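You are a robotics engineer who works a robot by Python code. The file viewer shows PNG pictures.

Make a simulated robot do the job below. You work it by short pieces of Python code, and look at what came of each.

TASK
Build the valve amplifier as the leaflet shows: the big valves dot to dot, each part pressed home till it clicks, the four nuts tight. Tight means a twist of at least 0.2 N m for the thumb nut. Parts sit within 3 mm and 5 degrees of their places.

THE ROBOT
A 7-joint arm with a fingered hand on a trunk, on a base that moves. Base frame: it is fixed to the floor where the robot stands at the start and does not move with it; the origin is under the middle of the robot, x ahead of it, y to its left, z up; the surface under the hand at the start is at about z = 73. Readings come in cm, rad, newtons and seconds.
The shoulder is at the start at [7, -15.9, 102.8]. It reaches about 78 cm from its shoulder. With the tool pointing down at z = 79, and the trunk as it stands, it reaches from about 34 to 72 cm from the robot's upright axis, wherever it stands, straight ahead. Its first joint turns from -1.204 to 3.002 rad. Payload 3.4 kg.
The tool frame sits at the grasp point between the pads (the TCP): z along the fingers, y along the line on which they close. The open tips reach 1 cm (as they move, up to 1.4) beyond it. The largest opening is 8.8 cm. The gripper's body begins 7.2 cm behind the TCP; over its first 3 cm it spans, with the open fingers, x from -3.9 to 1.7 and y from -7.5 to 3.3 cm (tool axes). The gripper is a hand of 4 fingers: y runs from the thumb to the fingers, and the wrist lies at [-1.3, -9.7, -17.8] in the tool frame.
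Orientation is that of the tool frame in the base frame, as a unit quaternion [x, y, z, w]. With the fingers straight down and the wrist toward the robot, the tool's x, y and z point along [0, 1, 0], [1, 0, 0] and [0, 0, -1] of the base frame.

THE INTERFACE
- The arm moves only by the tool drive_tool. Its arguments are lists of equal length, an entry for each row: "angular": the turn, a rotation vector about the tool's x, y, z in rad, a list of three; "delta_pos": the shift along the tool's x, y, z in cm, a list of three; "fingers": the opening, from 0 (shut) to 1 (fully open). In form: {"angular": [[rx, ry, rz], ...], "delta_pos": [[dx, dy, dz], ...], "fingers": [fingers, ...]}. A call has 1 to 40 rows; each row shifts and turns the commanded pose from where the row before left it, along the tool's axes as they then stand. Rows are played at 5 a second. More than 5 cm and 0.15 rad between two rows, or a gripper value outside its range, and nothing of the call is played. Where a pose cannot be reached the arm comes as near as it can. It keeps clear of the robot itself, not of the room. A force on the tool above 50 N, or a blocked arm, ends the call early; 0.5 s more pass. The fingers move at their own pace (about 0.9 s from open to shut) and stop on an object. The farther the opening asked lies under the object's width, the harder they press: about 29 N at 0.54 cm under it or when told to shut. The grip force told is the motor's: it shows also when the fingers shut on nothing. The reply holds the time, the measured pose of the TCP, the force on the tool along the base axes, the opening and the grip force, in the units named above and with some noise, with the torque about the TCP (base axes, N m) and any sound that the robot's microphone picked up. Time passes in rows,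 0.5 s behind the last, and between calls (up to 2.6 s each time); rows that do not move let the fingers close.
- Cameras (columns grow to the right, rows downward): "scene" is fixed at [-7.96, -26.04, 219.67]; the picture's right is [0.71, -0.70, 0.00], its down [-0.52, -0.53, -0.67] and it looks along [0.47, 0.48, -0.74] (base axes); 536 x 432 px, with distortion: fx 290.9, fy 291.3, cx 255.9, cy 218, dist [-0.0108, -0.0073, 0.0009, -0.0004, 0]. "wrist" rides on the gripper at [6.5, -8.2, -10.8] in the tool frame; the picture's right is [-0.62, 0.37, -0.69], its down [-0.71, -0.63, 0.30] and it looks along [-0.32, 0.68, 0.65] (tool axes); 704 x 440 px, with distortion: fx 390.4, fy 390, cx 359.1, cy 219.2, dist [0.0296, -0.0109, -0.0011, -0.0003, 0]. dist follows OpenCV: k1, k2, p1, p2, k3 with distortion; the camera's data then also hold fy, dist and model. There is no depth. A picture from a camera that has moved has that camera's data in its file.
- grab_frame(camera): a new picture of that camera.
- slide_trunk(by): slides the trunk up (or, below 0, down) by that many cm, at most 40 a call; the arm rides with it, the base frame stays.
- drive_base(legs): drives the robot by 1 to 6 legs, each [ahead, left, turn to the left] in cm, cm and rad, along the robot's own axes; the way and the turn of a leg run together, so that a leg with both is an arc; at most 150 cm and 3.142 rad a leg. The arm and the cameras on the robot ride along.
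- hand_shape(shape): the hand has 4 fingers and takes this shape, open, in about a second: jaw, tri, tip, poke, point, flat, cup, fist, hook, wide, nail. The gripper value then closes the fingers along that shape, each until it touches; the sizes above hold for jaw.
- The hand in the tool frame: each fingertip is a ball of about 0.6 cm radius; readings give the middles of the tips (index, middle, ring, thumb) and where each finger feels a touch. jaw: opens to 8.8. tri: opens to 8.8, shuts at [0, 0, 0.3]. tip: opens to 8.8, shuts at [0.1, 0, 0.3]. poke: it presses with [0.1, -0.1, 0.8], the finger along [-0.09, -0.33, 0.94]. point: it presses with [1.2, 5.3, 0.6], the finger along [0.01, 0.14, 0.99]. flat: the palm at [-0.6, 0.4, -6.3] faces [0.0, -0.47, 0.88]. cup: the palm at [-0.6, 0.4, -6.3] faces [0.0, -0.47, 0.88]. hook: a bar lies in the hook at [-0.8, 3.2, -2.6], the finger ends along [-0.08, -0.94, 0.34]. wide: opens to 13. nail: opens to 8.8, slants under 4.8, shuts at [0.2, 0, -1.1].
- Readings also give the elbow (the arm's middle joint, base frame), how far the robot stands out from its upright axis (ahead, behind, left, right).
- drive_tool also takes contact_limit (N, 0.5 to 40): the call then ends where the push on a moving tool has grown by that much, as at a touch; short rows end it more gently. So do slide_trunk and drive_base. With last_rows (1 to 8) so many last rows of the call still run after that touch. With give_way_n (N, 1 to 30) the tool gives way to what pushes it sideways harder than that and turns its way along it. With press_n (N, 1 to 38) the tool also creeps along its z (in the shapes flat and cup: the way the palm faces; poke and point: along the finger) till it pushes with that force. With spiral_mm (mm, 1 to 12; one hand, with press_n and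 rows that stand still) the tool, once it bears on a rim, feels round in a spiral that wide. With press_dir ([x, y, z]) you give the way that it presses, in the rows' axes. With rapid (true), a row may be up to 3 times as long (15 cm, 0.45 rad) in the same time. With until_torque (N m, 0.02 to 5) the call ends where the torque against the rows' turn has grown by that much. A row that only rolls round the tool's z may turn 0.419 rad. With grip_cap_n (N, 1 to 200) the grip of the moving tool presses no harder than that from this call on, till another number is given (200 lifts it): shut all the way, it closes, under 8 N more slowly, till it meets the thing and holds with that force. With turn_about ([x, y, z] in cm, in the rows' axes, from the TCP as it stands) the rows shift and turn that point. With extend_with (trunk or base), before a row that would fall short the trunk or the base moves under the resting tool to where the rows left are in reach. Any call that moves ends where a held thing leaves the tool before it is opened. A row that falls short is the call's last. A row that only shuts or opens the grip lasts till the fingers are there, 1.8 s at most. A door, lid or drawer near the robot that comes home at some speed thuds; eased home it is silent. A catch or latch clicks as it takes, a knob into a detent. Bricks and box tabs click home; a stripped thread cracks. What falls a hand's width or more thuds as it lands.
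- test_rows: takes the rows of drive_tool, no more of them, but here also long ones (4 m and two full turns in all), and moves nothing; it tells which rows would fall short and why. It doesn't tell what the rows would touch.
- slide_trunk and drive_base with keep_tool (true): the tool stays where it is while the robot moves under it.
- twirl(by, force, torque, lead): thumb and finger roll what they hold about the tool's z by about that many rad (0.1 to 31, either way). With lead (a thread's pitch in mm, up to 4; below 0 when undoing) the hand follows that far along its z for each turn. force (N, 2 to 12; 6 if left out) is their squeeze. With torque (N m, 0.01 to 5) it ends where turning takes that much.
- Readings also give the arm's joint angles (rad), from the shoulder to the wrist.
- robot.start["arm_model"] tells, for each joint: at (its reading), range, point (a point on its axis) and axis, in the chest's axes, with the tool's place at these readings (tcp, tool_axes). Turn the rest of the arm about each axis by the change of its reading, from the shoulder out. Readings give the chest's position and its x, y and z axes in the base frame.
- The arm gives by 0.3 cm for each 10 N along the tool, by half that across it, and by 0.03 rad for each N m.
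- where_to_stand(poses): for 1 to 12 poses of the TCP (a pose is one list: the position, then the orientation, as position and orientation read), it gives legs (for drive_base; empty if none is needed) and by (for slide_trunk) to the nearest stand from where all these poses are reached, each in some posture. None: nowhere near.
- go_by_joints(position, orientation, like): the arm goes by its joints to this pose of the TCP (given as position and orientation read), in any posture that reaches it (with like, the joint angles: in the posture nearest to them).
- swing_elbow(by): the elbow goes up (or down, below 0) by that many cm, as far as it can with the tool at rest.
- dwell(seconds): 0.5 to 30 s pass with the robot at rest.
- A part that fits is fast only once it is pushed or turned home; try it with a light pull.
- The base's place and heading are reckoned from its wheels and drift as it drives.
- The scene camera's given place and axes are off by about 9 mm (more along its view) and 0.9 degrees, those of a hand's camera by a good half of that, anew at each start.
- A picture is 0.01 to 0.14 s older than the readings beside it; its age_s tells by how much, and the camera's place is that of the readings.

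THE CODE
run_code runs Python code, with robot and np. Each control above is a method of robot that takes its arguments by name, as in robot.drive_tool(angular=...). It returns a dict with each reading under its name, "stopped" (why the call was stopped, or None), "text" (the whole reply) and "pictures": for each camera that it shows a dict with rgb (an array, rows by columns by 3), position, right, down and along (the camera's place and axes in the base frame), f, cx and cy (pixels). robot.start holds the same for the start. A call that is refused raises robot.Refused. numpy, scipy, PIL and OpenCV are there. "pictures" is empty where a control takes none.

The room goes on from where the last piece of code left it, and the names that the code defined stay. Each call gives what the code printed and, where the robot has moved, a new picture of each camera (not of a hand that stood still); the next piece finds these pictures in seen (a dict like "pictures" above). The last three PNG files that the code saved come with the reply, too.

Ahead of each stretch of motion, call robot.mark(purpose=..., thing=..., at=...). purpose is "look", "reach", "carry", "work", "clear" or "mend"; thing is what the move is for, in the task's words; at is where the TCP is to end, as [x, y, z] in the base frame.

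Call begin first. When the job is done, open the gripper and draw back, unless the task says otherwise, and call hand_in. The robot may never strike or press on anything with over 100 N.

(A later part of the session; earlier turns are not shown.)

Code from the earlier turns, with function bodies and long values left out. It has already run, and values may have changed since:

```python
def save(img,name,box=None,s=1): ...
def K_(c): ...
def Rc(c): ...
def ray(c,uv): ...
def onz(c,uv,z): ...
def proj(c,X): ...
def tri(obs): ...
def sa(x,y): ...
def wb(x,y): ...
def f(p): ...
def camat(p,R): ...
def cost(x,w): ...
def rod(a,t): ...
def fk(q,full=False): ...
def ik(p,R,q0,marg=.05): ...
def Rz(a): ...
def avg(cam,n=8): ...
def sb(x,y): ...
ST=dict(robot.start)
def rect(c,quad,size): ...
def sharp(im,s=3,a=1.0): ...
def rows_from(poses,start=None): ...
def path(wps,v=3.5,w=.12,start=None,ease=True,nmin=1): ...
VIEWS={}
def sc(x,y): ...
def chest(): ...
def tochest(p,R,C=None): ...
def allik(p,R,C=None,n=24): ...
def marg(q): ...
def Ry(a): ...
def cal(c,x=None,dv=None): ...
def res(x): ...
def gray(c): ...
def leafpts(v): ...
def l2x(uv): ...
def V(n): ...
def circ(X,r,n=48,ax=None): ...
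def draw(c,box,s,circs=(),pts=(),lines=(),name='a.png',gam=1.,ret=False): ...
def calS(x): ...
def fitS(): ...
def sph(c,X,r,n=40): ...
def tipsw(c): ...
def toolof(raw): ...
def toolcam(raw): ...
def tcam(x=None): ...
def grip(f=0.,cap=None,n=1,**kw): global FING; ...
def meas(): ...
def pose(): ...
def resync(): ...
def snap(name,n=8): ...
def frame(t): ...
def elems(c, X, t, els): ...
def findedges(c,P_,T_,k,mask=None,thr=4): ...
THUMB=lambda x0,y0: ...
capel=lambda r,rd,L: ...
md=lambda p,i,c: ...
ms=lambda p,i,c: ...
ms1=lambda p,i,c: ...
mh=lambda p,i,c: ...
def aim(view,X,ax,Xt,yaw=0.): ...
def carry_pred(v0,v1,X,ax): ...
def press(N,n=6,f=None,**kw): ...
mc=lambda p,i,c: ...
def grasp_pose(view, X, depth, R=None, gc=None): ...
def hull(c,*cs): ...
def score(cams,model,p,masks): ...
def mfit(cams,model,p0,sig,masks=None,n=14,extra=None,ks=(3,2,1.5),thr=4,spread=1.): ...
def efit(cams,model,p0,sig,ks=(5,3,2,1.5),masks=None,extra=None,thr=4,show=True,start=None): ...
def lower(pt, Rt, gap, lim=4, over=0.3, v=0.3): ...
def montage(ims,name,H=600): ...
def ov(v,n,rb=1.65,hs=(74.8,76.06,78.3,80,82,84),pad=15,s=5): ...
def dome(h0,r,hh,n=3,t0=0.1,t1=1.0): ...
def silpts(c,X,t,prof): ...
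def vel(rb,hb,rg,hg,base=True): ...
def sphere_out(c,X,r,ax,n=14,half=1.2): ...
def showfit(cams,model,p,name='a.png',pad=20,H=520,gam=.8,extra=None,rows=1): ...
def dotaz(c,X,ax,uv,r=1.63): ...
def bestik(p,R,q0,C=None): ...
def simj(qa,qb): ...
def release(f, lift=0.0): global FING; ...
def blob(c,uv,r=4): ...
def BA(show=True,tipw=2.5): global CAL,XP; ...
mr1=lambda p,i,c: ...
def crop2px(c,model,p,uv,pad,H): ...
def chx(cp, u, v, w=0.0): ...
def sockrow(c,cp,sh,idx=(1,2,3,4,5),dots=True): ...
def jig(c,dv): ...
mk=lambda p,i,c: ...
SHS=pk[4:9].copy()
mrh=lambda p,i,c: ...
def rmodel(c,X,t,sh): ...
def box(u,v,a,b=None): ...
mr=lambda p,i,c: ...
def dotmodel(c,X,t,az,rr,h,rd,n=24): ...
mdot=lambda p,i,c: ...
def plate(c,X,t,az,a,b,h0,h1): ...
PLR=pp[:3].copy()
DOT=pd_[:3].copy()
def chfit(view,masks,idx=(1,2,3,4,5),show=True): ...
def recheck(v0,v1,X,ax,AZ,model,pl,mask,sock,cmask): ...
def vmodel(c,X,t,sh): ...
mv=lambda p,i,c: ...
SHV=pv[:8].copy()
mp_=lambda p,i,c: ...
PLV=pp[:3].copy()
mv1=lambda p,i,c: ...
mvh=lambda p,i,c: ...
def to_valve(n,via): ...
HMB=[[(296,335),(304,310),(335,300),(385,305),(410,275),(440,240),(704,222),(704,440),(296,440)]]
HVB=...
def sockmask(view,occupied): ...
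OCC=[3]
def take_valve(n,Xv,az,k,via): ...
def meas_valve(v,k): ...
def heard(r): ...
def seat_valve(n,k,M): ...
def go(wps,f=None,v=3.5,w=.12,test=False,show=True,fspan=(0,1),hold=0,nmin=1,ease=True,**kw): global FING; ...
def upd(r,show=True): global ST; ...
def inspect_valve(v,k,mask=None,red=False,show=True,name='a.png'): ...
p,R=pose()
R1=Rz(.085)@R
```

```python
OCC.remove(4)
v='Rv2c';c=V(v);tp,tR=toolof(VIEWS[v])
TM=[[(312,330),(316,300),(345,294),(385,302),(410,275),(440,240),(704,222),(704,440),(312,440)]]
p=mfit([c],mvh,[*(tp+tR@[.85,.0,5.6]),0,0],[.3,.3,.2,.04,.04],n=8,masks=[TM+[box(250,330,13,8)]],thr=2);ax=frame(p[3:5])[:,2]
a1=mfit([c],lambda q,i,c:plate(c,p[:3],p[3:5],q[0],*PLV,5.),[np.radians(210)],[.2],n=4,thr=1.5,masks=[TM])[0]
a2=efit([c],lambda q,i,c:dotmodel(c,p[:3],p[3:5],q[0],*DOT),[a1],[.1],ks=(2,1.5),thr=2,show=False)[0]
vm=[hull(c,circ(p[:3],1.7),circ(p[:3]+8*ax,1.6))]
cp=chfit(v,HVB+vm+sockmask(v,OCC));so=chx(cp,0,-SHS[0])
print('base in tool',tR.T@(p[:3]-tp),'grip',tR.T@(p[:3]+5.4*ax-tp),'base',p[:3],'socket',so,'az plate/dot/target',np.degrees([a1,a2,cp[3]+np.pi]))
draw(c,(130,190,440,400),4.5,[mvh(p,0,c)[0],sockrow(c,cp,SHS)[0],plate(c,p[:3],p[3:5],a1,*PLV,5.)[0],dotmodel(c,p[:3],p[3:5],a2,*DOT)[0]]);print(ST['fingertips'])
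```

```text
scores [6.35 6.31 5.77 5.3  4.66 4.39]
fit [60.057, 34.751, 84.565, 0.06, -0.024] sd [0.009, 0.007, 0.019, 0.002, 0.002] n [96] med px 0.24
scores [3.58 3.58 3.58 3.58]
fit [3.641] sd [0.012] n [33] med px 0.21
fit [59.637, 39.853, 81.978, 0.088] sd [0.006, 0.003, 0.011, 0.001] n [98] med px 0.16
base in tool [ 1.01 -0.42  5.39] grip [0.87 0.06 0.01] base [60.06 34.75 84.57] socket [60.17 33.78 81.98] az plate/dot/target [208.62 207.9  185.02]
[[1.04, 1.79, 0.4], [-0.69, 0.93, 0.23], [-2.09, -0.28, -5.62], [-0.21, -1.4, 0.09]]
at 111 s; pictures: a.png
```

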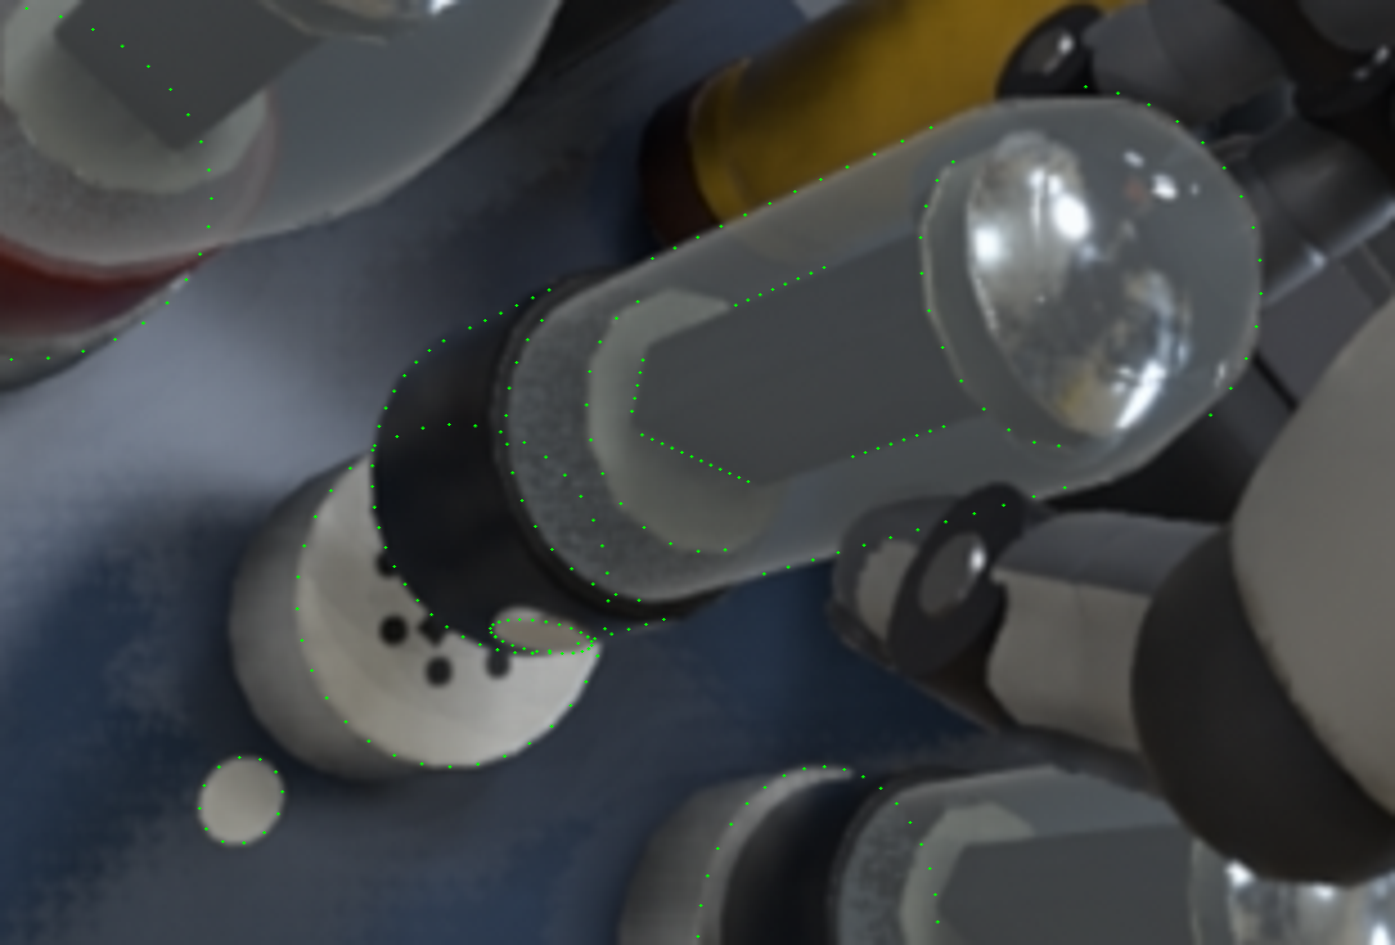

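```python
def recheck(v0,v1,X,ax,AZ,model,pl,mask,sock,cmask,sg=1.):
    c=V(v1);X1,a=carry_pred(v0,v1,X,ax);M=toolof(VIEWS[v1])[1]@toolof(VIEWS[v0])[1].T;e=M@[np.cos(AZ),np.sin(AZ),0];az=np.arctan2(e[1],e[0])%(2*np.pi)
    du=proj(c,dotmodel(c,X1,a[:2]/a[2],az,*DOT)[0]).mean(0)
    p=efit([c],model,[*X1,*(a[:2]/a[2])],np.array([.06,.06,.05,.01,.01])*sg,ks=(4,2.5,1.5),masks=[mask+[box(*du,13,9)]],thr=2)
    pa=efit([c],lambda q,i,c:plate(c,p[:3],p[3:5],q[0],*pl,5.),[az],[.15],ks=(3,2,1.5),thr=1.5,masks=[mask],show=False)[0]
    pb=efit([c],lambda q,i,c:dotmodel(c,p[:3],p[3:5],q[0],*DOT),[pa],[.15],ks=(2,1.5),thr=2,show=False)[0]
    a=frame(p[3:5])[:,2];vm=[hull(c,circ(p[:3],1.7),circ(p[:3]+8*a,1.6))]
    cp=chfit(v1,cmask+vm);so=chx(cp,0,(3-sock)*SHS[0])
    print('tip-socket',p[:3]-1.3*a-so,'gap',round(p[2]-so[2],2),'az pred/plate/dot/target',np.degrees([az,pa,pb,cp[3]+np.pi]))
    draw(c,(130,190,440,400),4,[model(p,0,c)[0],sockrow(c,cp,SHS)[0],plate(c,p[:3],p[3:5],pa,*pl,5.)[0],dotmodel(c,p[:3],p[3:5],pb,*DOT)[0]])
    return p[:3],a,(pa+pb)/2,so,cp
X,AZ=p[:3].copy(),(a1+a2)/2
pt,Rt=aim('Rv2c',X,ax,so+[0,0,2.1],yaw=cp[3]+np.pi-AZ)
robot.mark(purpose='mend',thing='big valve',at=(pt-[0,0,1.9]).tolist())
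go([(pt,Rt)],v=.5,w=.1,nmin=3,grip_cap_n=17,hold=1);snap('Rv2d')
M2=recheck('Rv2c','Rv2d',X,ax,AZ,mvh,PLV,TM,4,HVB+sockmask('Rv2d',OCC),sg=2)
```

```text
t=112.7 p=[59.95, 32.82, 89.56] F=[-0.2, -0.3, -0.4] T=[0.02, -0.02, -0.02] w=1.76 g=12.0
   > touch: [[0.79, 1.38, 0.43], [-0.42, 0.79, 0.19], -, [0.14, -1.27, 0.19]]
   err [ 0.26 -0.05 -0.66] [-0.28  0.43  0.13] q [2.37, 0.501, 0.991, 2.306, -1.826, -1.337, 2.04]
fit [60.08, 33.403, 84.071, 0.038, 0.007] sd [0.011, 0.01, 0.021, 0.003, 0.003] n [80] med px 0.47
fit [59.699, 39.651, 81.967, 0.084] sd [0.005, 0.005, 0.014, 0.001] n [87] med px 0.15
tip-socket [-0.18 -0.18  0.8 ] gap 2.1 az pred/plate/dot/target [185.05 177.46 177.64 184.8 ]
at 113 s; pictures: scene, wrist, a.png
```

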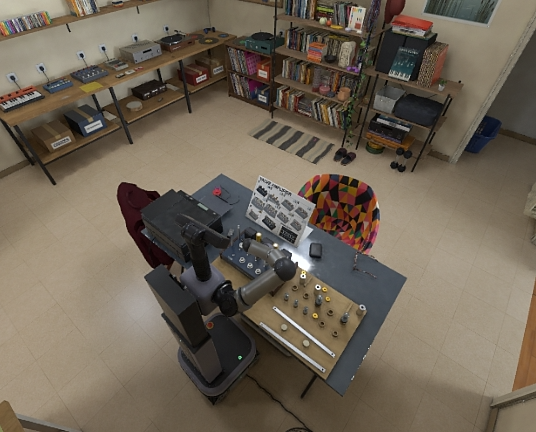

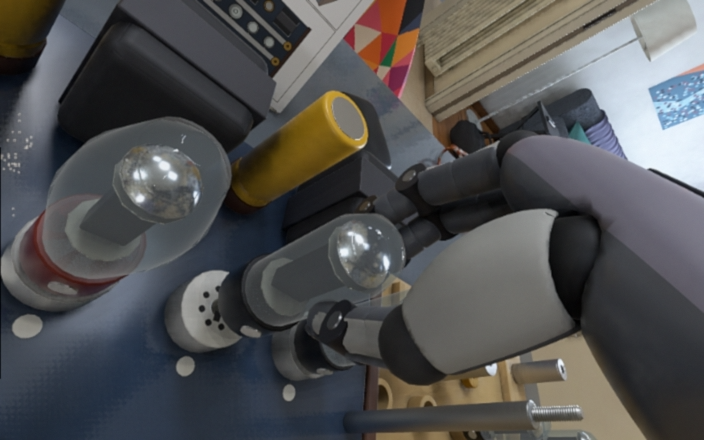

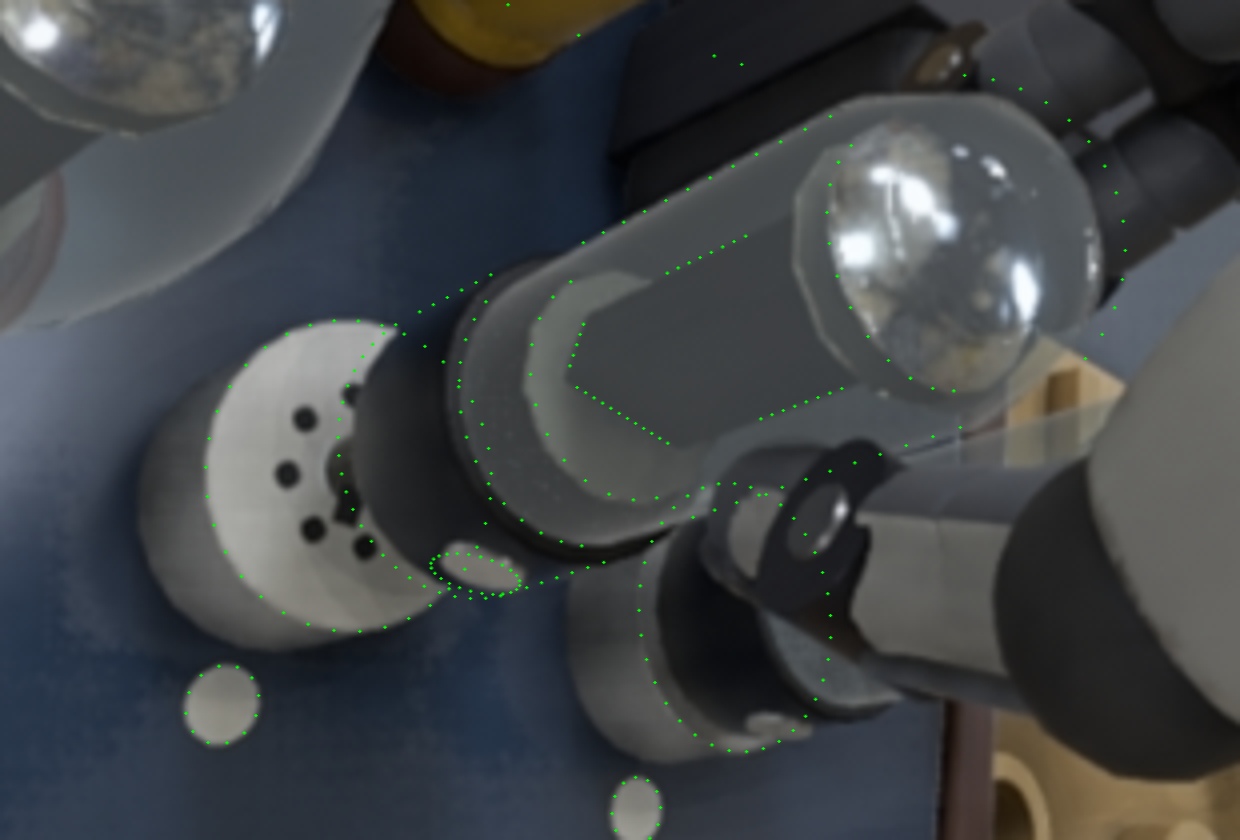

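```python
def widefit(v,k,mask,gp=(.75,0,0.1)):
    c=V(v);tp,tR=toolof(VIEWS[v]);G=tp+tR@np.array(gp)
    mg=lambda p,i,c:vmodel(c,p[:3]-5.4*frame(p[3:5])[:,2],p[3:5],SHV)
    q=mfit([c],mg,[*G,0,0],[.2,.2,.15,.09,.09],n=14,masks=[mask],thr=2);ax=frame(q[3:5])[:,2];p=np.r_[q[:3]-5.4*ax,q[3:5]]
    a1=mfit([c],lambda q,i,c:plate(c,p[:3],p[3:5],q[0],*PLV,5.),[np.radians(185)],[.2],n=4,thr=1.5,masks=[mask])[0]
    a2=efit([c],lambda q,i,c:dotmodel(c,p[:3],p[3:5],q[0],*DOT),[a1],[.15],ks=(2.5,1.5),thr=2,show=False)[0]
    vm=[hull(c,circ(p[:3],1.7),circ(p[:3]+8*ax,1.6))]
    cp=chfit(v,HVB+vm+sockmask(v,OCC));so=chx(cp,0,(3-k)*SHS[0])
    print('base in tool',tR.T@(p[:3]-tp),'grip',tR.T@(p[:3]+5.4*ax-tp),'tip-socket',p[:3]-1.3*ax-so,'gap',p[2]-so[2],'tilt',p[3:5]*57.3,'az plate/dot/target',np.degrees([a1,a2,cp[3]+np.pi]))
    draw(c,(130,190,440,400),4.5,[mvh(p,0,c)[0],sockrow(c,cp,SHS)[0],plate(c,p[:3],p[3:5],a1,*PLV,5.)[0],dotmodel(c,p[:3],p[3:5],a2,*DOT)[0]])
    return p[:3],ax,(a1+a2)/2,so,cp
TM2=[[(303,330),(308,302),(345,294),(385,302),(410,275),(440,240),(704,222),(704,440),(303,440)]]
M2=widefit('Rv2d',4,TM2+[box(250,332,13,8)]);print(ST['fingertips'])
```

```text
scores [6.31 6.31 6.31 6.31 6.31 6.31]
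fit [60.143, 33.585, 89.413, -0.018, 0.074] sd [0.014, 0.014, 0.018, 0.002, 0.002] n [95] med px 0.3
scores [4.22 4.22 4.22 4.22]
fit [3.1] sd [0.014] n [33] med px 0.27
fit [59.702, 39.649, 81.962, 0.083] sd [0.005, 0.005, 0.014, 0.001] n [88] med px 0.14
base in tool [ 0.66 -0.3   5.51] grip [ 0.86 -0.02  0.12] tip-socket [ 0.05 -0.48  0.77] gap 2.0666503339388242 tilt [-1.02  4.21] az plate/dot/target [177.6  176.78 184.78]
[[0.8, 1.84, 0.39], [-0.83, 0.85, 0.15], [-2.09, -0.28, -5.62], [-0.01, -1.59, 0.16]]
at 113 s; pictures: a.png
```

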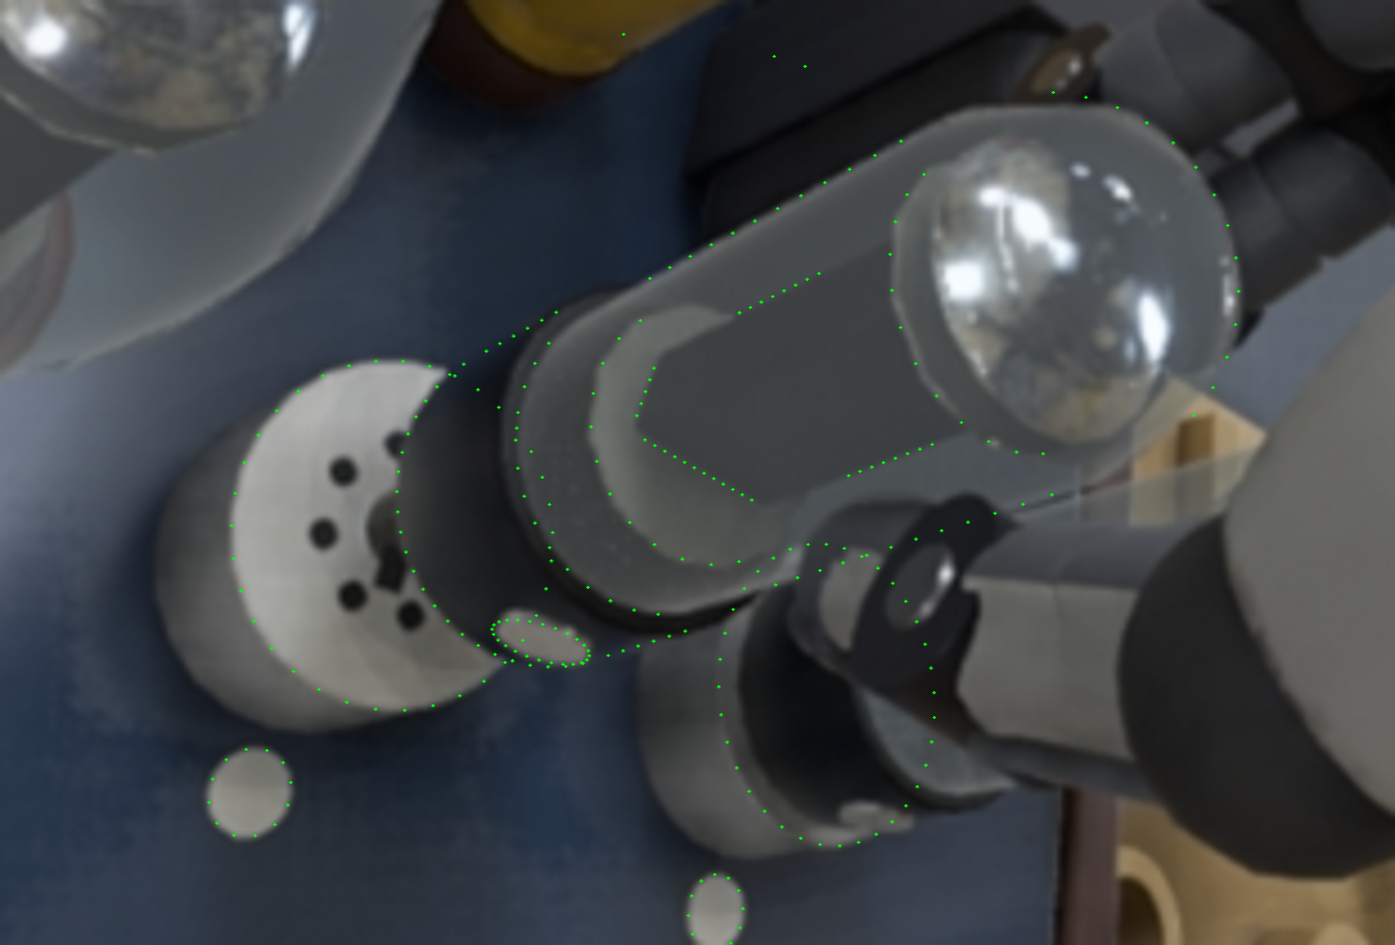

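```python
X,ax,AZ,so,cp=M2
pt,Rt=aim('Rv2d',X,ax,so+[0,0,1.8],yaw=cp[3]+np.pi-AZ)
go([(pt,Rt)],v=.4,w=.06,nmin=3,hold=1);snap('Rv2e')
M3=recheck('Rv2d','Rv2e',X,ax,AZ,mvh,PLV,TM2,4,HVB+sockmask('Rv2e',OCC),sg=2)
```

```text
t=114.1 p=[60.01, 32.74, 89.11] F=[-0.3, -0.1, -1.2] T=[-0.01, -0.01, 0.04] w=1.76 g=11.9
   > touch: [[0.69, 1.39, 0.39], [-0.4, 0.81, 0.27], -, [0.14, -1.25, 0.2]]
   err [ 0.14 -0.09 -0.8 ] [-0.15  0.41  0.08] q [2.363, 0.62, 0.963, 2.342, -1.895, -1.204, 1.925]
fit [60.091, 33.612, 83.604, -0.001, -0.003] sd [0.009, 0.007, 0.019, 0.002, 0.002] n [95] med px 0.26
fit [59.552, 39.677, 81.917, 0.09] sd [0.006, 0.005, 0.016, 0.001] n [83] med px 0.16
tip-socket [-0.01  0.01  0.39] gap 1.69 az pred/plate/dot/target [184.75 184.99 184.7  185.15]
at 114 s; pictures: scene, wrist, a.png
```

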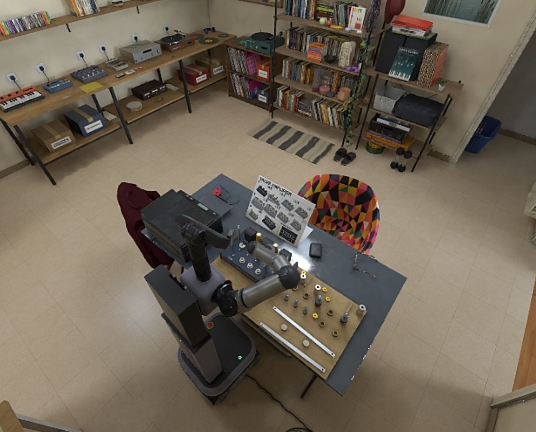

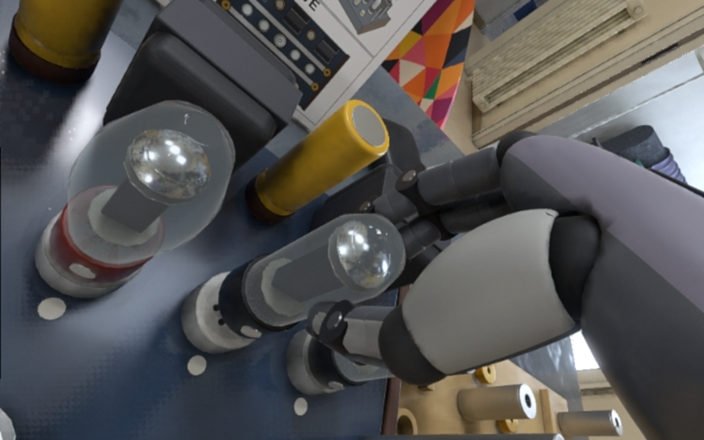

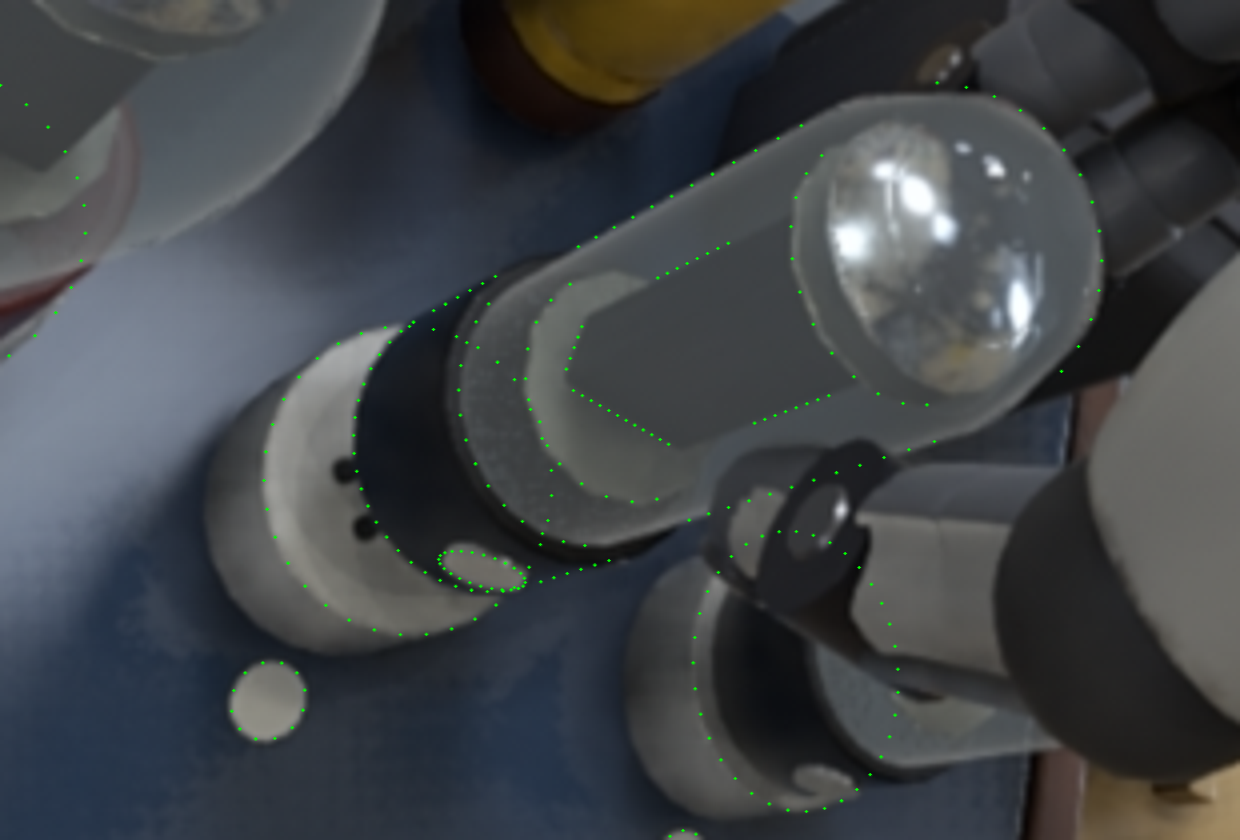

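```python
p,R=pose()
go([(p-[0,0,.95],R)],v=.25,ease=False,contact_limit=3,hold=1);snap('Rv2f')
M4=recheck('Rv2e','Rv2f',*M3[:3],mvh,PLV,TM2,4,HVB+sockmask('Rv2f',OCC),sg=2)
```

```text
t=115.3 p=[59.84, 32.67, 88.25] F=[0.3, -0.3, -0.3] T=[0.0, -0.02, -0.01] w=1.76 g=11.5
   > touch: [[0.71, 1.39, 0.39], [-0.39, 0.77, 0.36], -, [0.15, -1.29, 0.19]]
   err [-0.03 -0.16 -0.71] [-0.15  0.41  0.08] q [2.347, 0.611, 0.951, 2.349, -1.925, -1.199, 1.951]
fit [60.071, 33.838, 82.694, -0.011, 0.006] sd [0.009, 0.007, 0.019, 0.002, 0.002] n [95] med px 0.25
fit [59.594, 39.895, 81.828, 0.087] sd [0.006, 0.005, 0.015, 0.001] n [75] med px 0.17
tip-socket [-0.04  0.01 -0.43] gap 0.87 az pred/plate/dot/target [184.92 184.79 184.63 184.99]
at 115 s; pictures: scene, wrist, a.png
```

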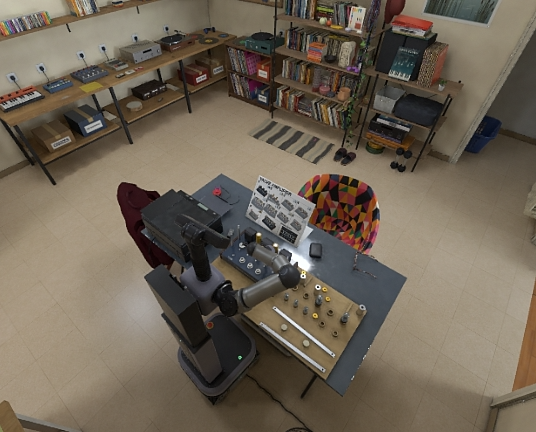

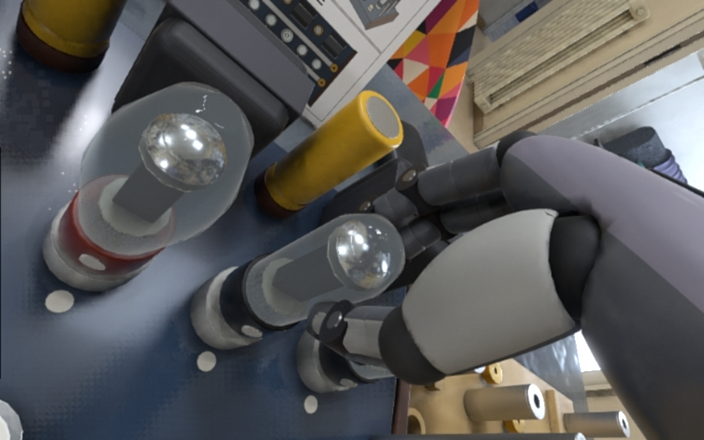

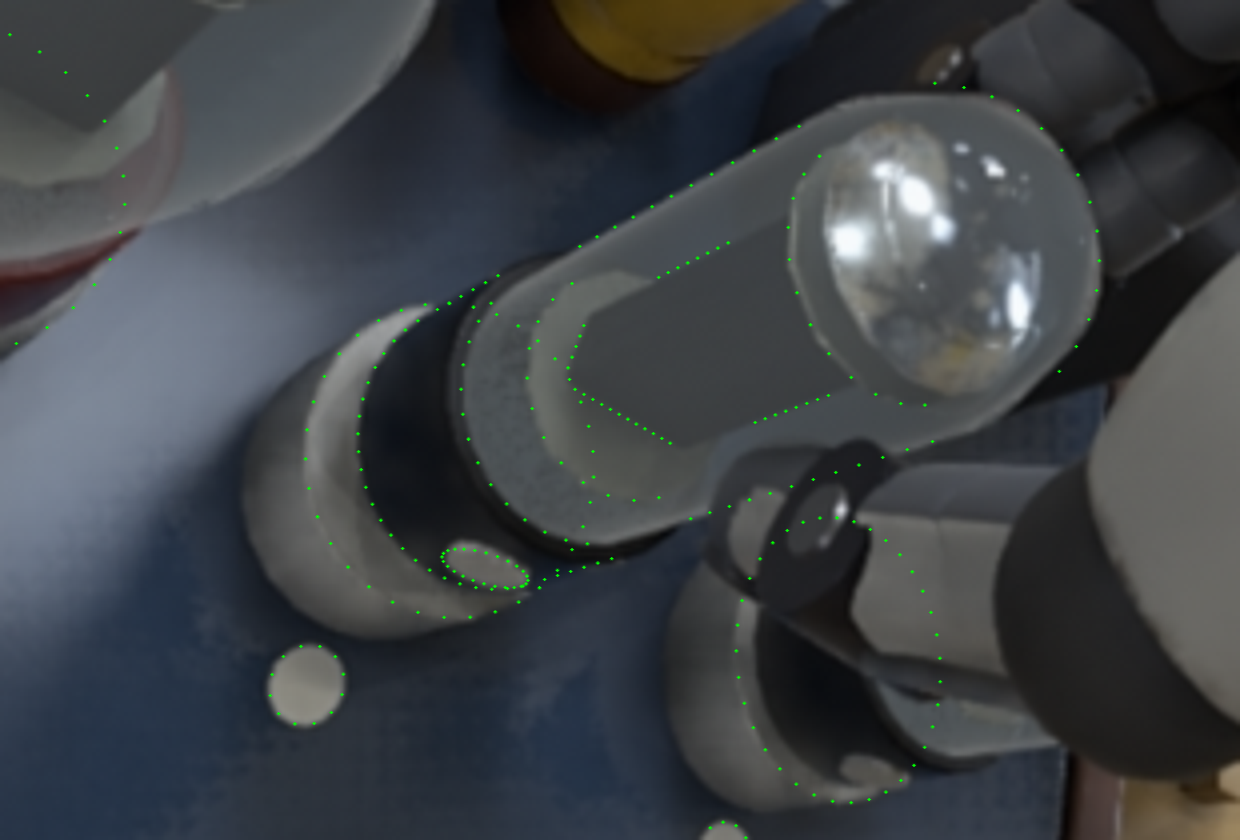

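```python
p,R=pose()
robot.mark(purpose='work',thing='big valve',at=(meas()[0]-[0,0,.7]).tolist())
go([(p-[0,0,1.2],R)],v=.2,ease=False,contact_limit=5,hold=1);snap('Rv2g')
M5=recheck('Rv2f','Rv2g',*M4[:3],mvh,PLV,TM2,4,HVB+sockmask('Rv2g',OCC),sg=2)
```

```text
t=117.4 p=[59.95, 32.76, 87.64] F=[1.3, 0.0, 1.0] T=[-0.01, -0.07, -0.04] w=1.59 g=17.2
   > touch: [[0.72, 1.42, 0.35], [-0.46, 0.72, 0.43], -, [0.07, -1.17, 0.17]]
   > heard: snap
   > stopped in row 8: the force on the tool changed by as much as was asked
   err [ 0.08 -0.07 -0.12] [-0.15  0.41  0.08] q [2.316, 0.613, 0.951, 2.353, -1.958, -1.208, 1.965]
   (resynced)
fit [60.125, 33.69, 82.169, -0.01, 0.007] sd [0.009, 0.007, 0.019, 0.002, 0.002] n [95] med px 0.28
fit [59.606, 39.743, 81.993, 0.087] sd [0.006, 0.005, 0.015, 0.001] n [74] med px 0.18
tip-socket [ 0.    0.01 -1.12] gap 0.18 az pred/plate/dot/target [184.67 184.9  185.13 184.97]
at 117 s; pictures: scene, wrist, a.png
```

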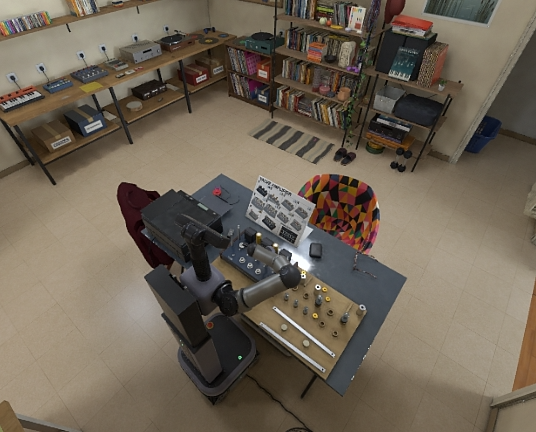

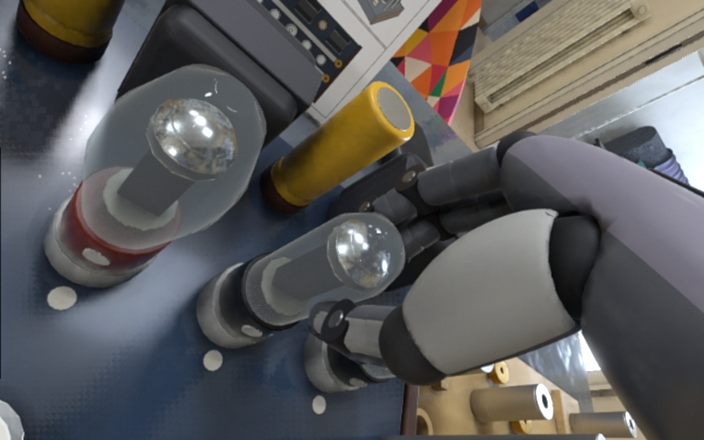

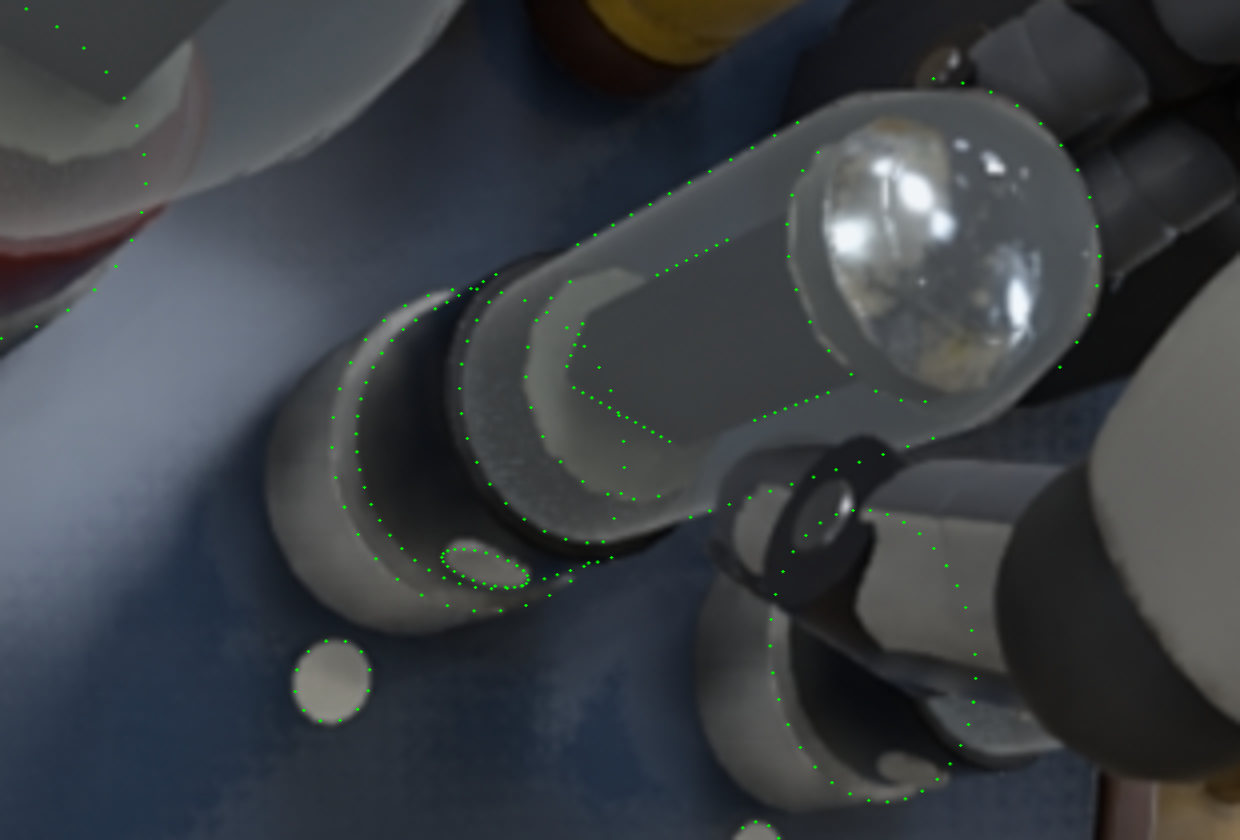

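```python
OCC.append(4)
robot.mark(purpose='clear',thing='big valve',at=[60,32.8,93])
release(.56)
Xv,az=to_valve('v3',[(60.3,29,97.3),(61.6,18,97.5),(63,2.5,92)])
```

```text
t=118.8 p=[60.02, 32.72, 87.56] F=[-0.4, -0.1, 0.1] T=[-0.02, -0.03, -0.01] w=4.89 g=0.1
   > mean force: [0.37, -0.19, 0.45]
t=122.4 p=[63.63, -0.75, 86.48] F=[0.4, -0.8, 0.3] T=[-0.04, 0.0, 0.03] w=5.17 g=0.0
   err [ 0.41 -0.05  0.18] [-0.08 -0.41 -0.03] q [2.55, 1.484, 0.613, 2.044, -2.135, -1.403, 1.379]
scores [5.66 5.66 5.66 5.66]
fit [63.222, -0.796, 75.811] sd [0.004, 0.012, 0.024] n [104] med px 0.32
az 135.44770182324277
at 122 s; pictures: scene, wrist, a.png
```

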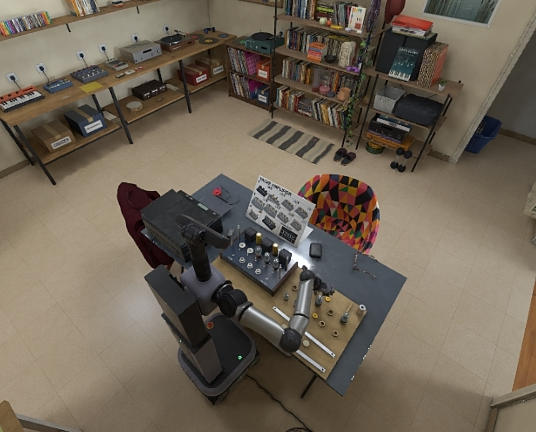

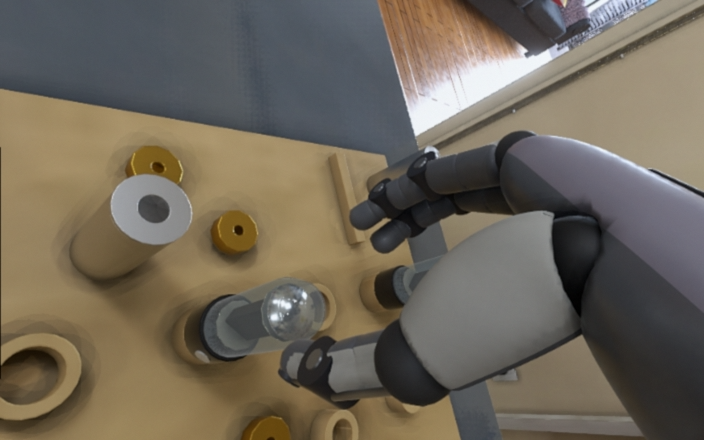

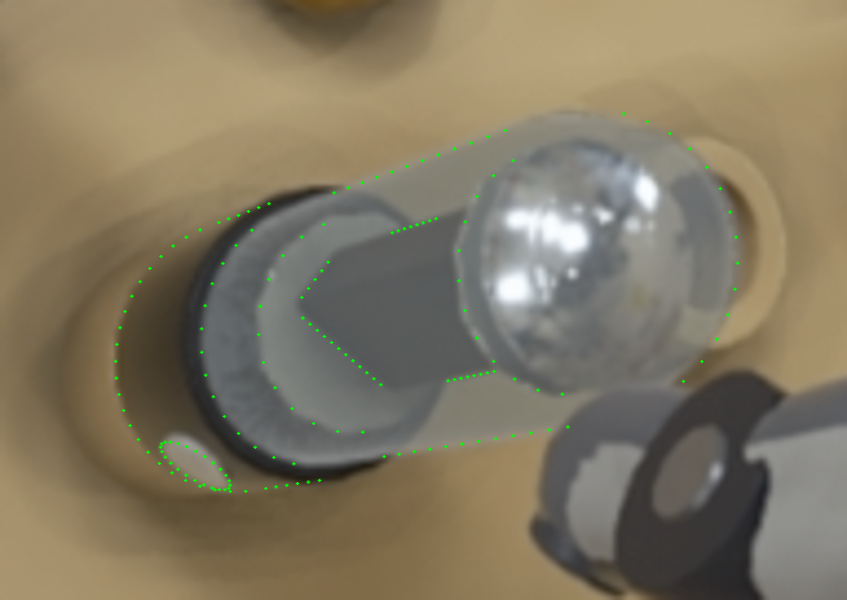

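```python
M1=take_valve('v3',Xv,az,2,[(62.5,10,101.5),(61,23,102.8),(59.8,36,101),(59.2,44,99.5)])
```

```text
t=123.6 p=[63.08, -0.67, 81.55] F=[-0.3, 0.0, -0.5] T=[0.0, 0.01, -0.02] w=5.17 g=0.1
   err [0.24 0.1  0.19] [-0.08 -0.41 -0.03] q [2.47, 1.504, 0.538, 2.066, -2.244, -1.309, 1.468]
t=125.5 p=[63.08, -0.67, 81.52] F=[-0.7, -0.1, -0.3] T=[0.02, 0.01, 0.04] w=2.09 g=15.8
   > mean force: [0.05, -0.03, 0.15]
   > touch: [[0.7, 1.24, 0.39], [-0.56, 1.13, 0.3], -, [0.08, -1.65, 0.22]]
   tips [[0.68, 1.65, 0.38], [-0.86, 1.47, 0.32], [-2.07, -0.59, -4.77], [-0.07, -1.93, 0.22]]
t=130.4 p=[58.93, 45.73, 91.02] F=[0.4, 0.1, 0.1] T=[-0.01, -0.01, 0.03] w=1.88 g=15.3
   > touch: [[0.71, 1.25, 0.41], [-0.49, 1.07, 0.5], -, [0.14, -1.64, 0.18]]
   err [-0.19 -0.   -0.18] [0.16 0.01 0.03] q [2.335, 0.225, 1.14, 2.063, -1.674, -1.119, 1.785]
scores [6.54 6.54 6.54 6.54 6.54 6.54]
fit [58.839, 45.947, 85.553, -0.021, 0.012] sd [0.012, 0.009, 0.029, 0.003, 0.002] n [84] med px 0.21
fit [59.523, 39.695, 81.888, 0.087] sd [0.008, 0.004, 0.014, 0.001] n [114] med px 0.13
base in tool [ 0.16 -0.03  5.47] base [58.84 45.95 85.55] socket [58.99 45.77 81.89] az plate/dot/target [184.03 184.31 185.01]
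at 130 s; pictures: scene, wrist, a.png
```

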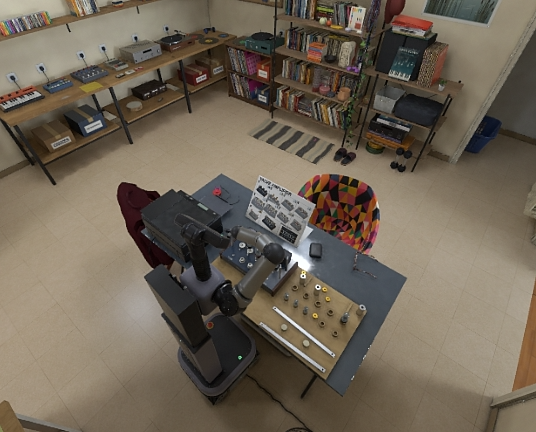

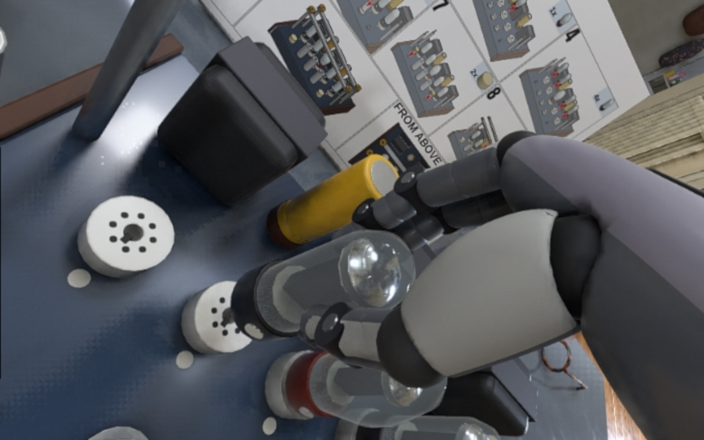

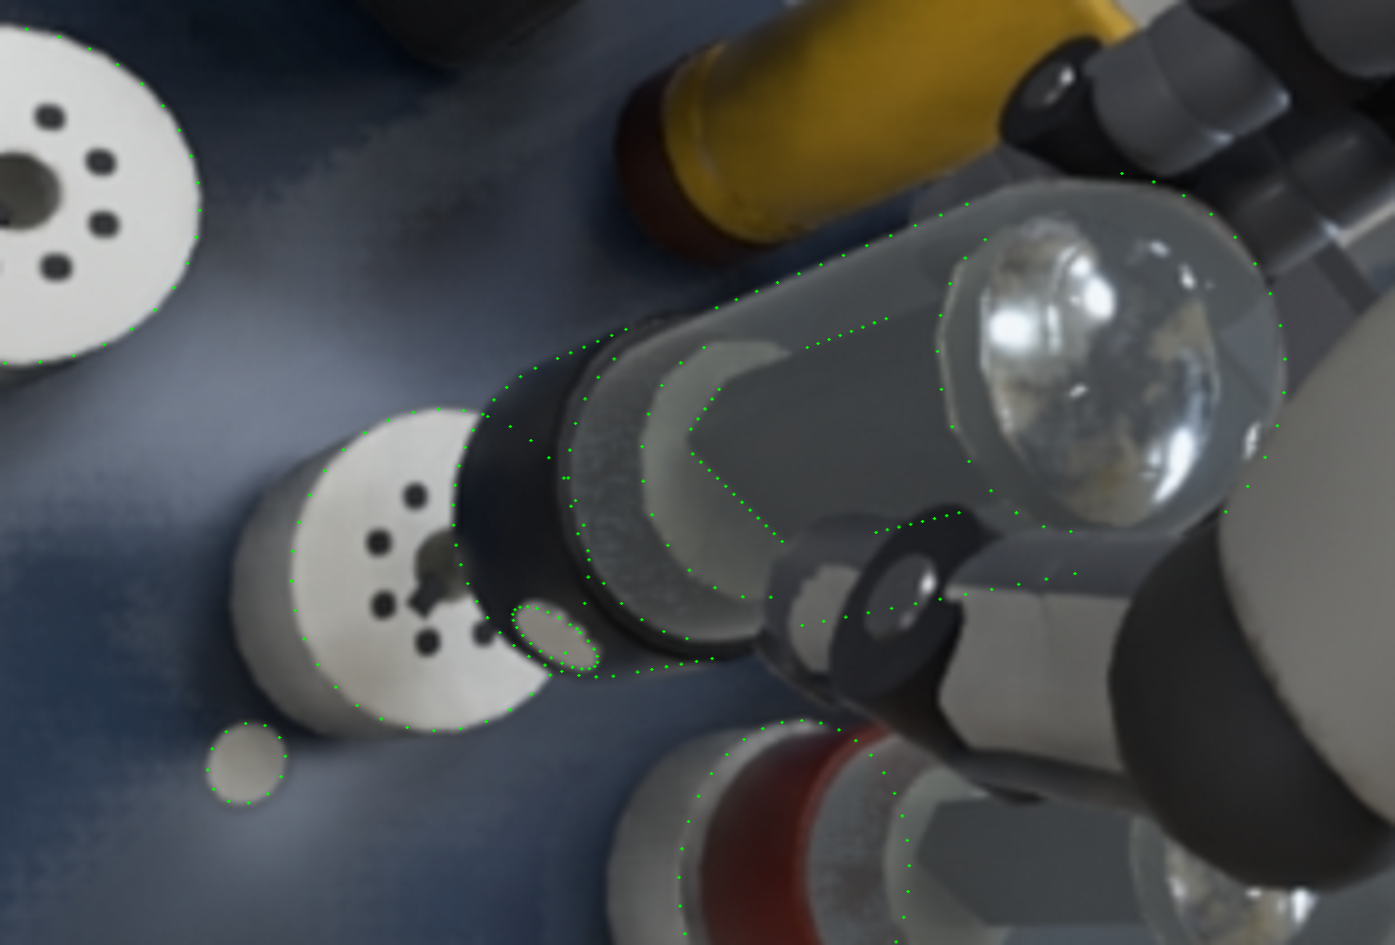

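```python
def seat_valve(n,k,M):
    X,ax,AZ,so,cp=M
    pt,Rt=aim('P'+n,X,ax,so+[0,0,1.85],yaw=cp[3]+np.pi-AZ)
    go([(pt,Rt)],v=.7,w=.05,nmin=3,hold=1);snap('Q'+n)
    X,ax,AZ,so,cp=recheck('P'+n,'Q'+n,X,ax,AZ,mvh,PLV,HMB,k,HVB+sockmask('Q'+n,OCC),sg=1.5)
    assert np.linalg.norm((X-so)[:2])<.5
    pt,Rt=aim('Q'+n,X,ax,so+[0,0,1.6],yaw=cp[3]+np.pi-AZ)
    robot.mark(purpose='work',thing='big valve',at=(pt-[0,0,1.4]).tolist())
    r=go([(pt,Rt),(pt-[0,0,.75],Rt)],v=.25,ease=False,contact_limit=3,hold=1);snap('R'+n)
    X,ax,AZ,so,cp=recheck('Q'+n,'R'+n,X,ax,AZ,mvh,PLV,HMB,k,HVB+sockmask('R'+n,OCC),sg=2)
    if r['stopped'] or abs(cp[3]+np.pi-AZ)>.045 or X[2]-so[2]>1.15: print('HOLD');return None
    pt,Rt=aim('R'+n,X,ax,so+[0,0,.65],yaw=cp[3]+np.pi-AZ)
    r=go([(pt,Rt),(pt-[0,0,1.0],Rt)],v=.2,ease=False,contact_limit=6,hold=1);snap('S'+n)
    recheck('R'+n,'S'+n,X,ax,AZ,mvh,PLV,HMB,k,HVB+sockmask('S'+n,OCC),sg=2)
    return heard(r)
h=seat_valve('v3',2,M1)
```

```text
t=131.5 p=[59.39, 45.47, 89.28] F=[-0.7, 1.1, 0.5] T=[-0.02, 0.01, 0.01] w=1.88 g=15.1
   > touch: [[0.7, 1.25, 0.35], [-0.43, 1.09, 0.48], -, [0.23, -1.62, 0.15]]
   err [-0.01 -0.02 -0.1 ] [-0.08 -0.06  0.28] q [2.302, 0.227, 1.105, 2.063, -1.71, -1.077, 1.784]
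fit [59.188, 45.806, 83.937, -0.004, 0.006] sd [0.011, 0.008, 0.025, 0.003, 0.001] n [82] med px 0.22
fit [59.587, 39.676, 81.975, 0.09] sd [0.008, 0.004, 0.013, 0.001] n [103] med px 0.14
tip-socket [0.15 0.05 0.66] gap 1.96 az pred/plate/dot/target [185.22 184.96 185.33 185.13]
t=133.1 p=[59.27, 45.5, 88.19] F=[0.0, 0.2, -0.6] T=[0.02, -0.02, 0.01] w=1.88 g=14.8
   > touch: [[0.72, 1.28, 0.33], [-0.49, 1.15, 0.55], -, [0.11, -1.59, 0.13]]
   err [-0.    0.1  -0.08] [ 0.32 -0.16  0.29] q [2.286, 0.227, 1.082, 2.082, -1.754, -1.054, 1.826]
fit [58.946, 45.824, 82.716, 0.002, -0.008] sd [0.011, 0.008, 0.027, 0.003, 0.001] n [82] med px 0.24
fit [59.475, 39.773, 81.908, 0.087] sd [0.008, 0.004, 0.013, 0.001] n [100] med px 0.18
tip-socket [-0.   -0.01 -0.49] gap 0.81 az pred/plate/dot/target [185.03 184.89 185.28 184.96]
t=135.0 p=[59.08, 45.45, 87.67] F=[-0.5, 0.3, 0.3] T=[0.01, -0.07, -0.05] w=1.79 g=22.3
   > touch: [[0.78, 1.22, 0.31], [-0.45, 1.11, 0.66], -, [0.06, -1.57, 0.16]]
   > heard: snap
   > stopped in row 7: the force on the tool changed by as much as was asked
   err [-0.18 -0.01  0.56] [ 0.23 -0.16  0.18] q [2.269, 0.215, 1.084, 2.079, -1.768, -1.068, 1.834]
   (resynced)
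fit [58.992, 45.813, 82.147, -0.008, 0.005] sd [0.011, 0.008, 0.026, 0.003, 0.001] n [82] med px 0.26
fit [59.558, 39.722, 81.935, 0.087] sd [0.008, 0.004, 0.012, 0.001] n [94] med px 0.18
tip-socket [-0.02  0.01 -1.09] gap 0.21 az pred/plate/dot/target [185.13 187.02 187.29 185.01]
at 135 s; pictures: scene, wrist, a.png
```

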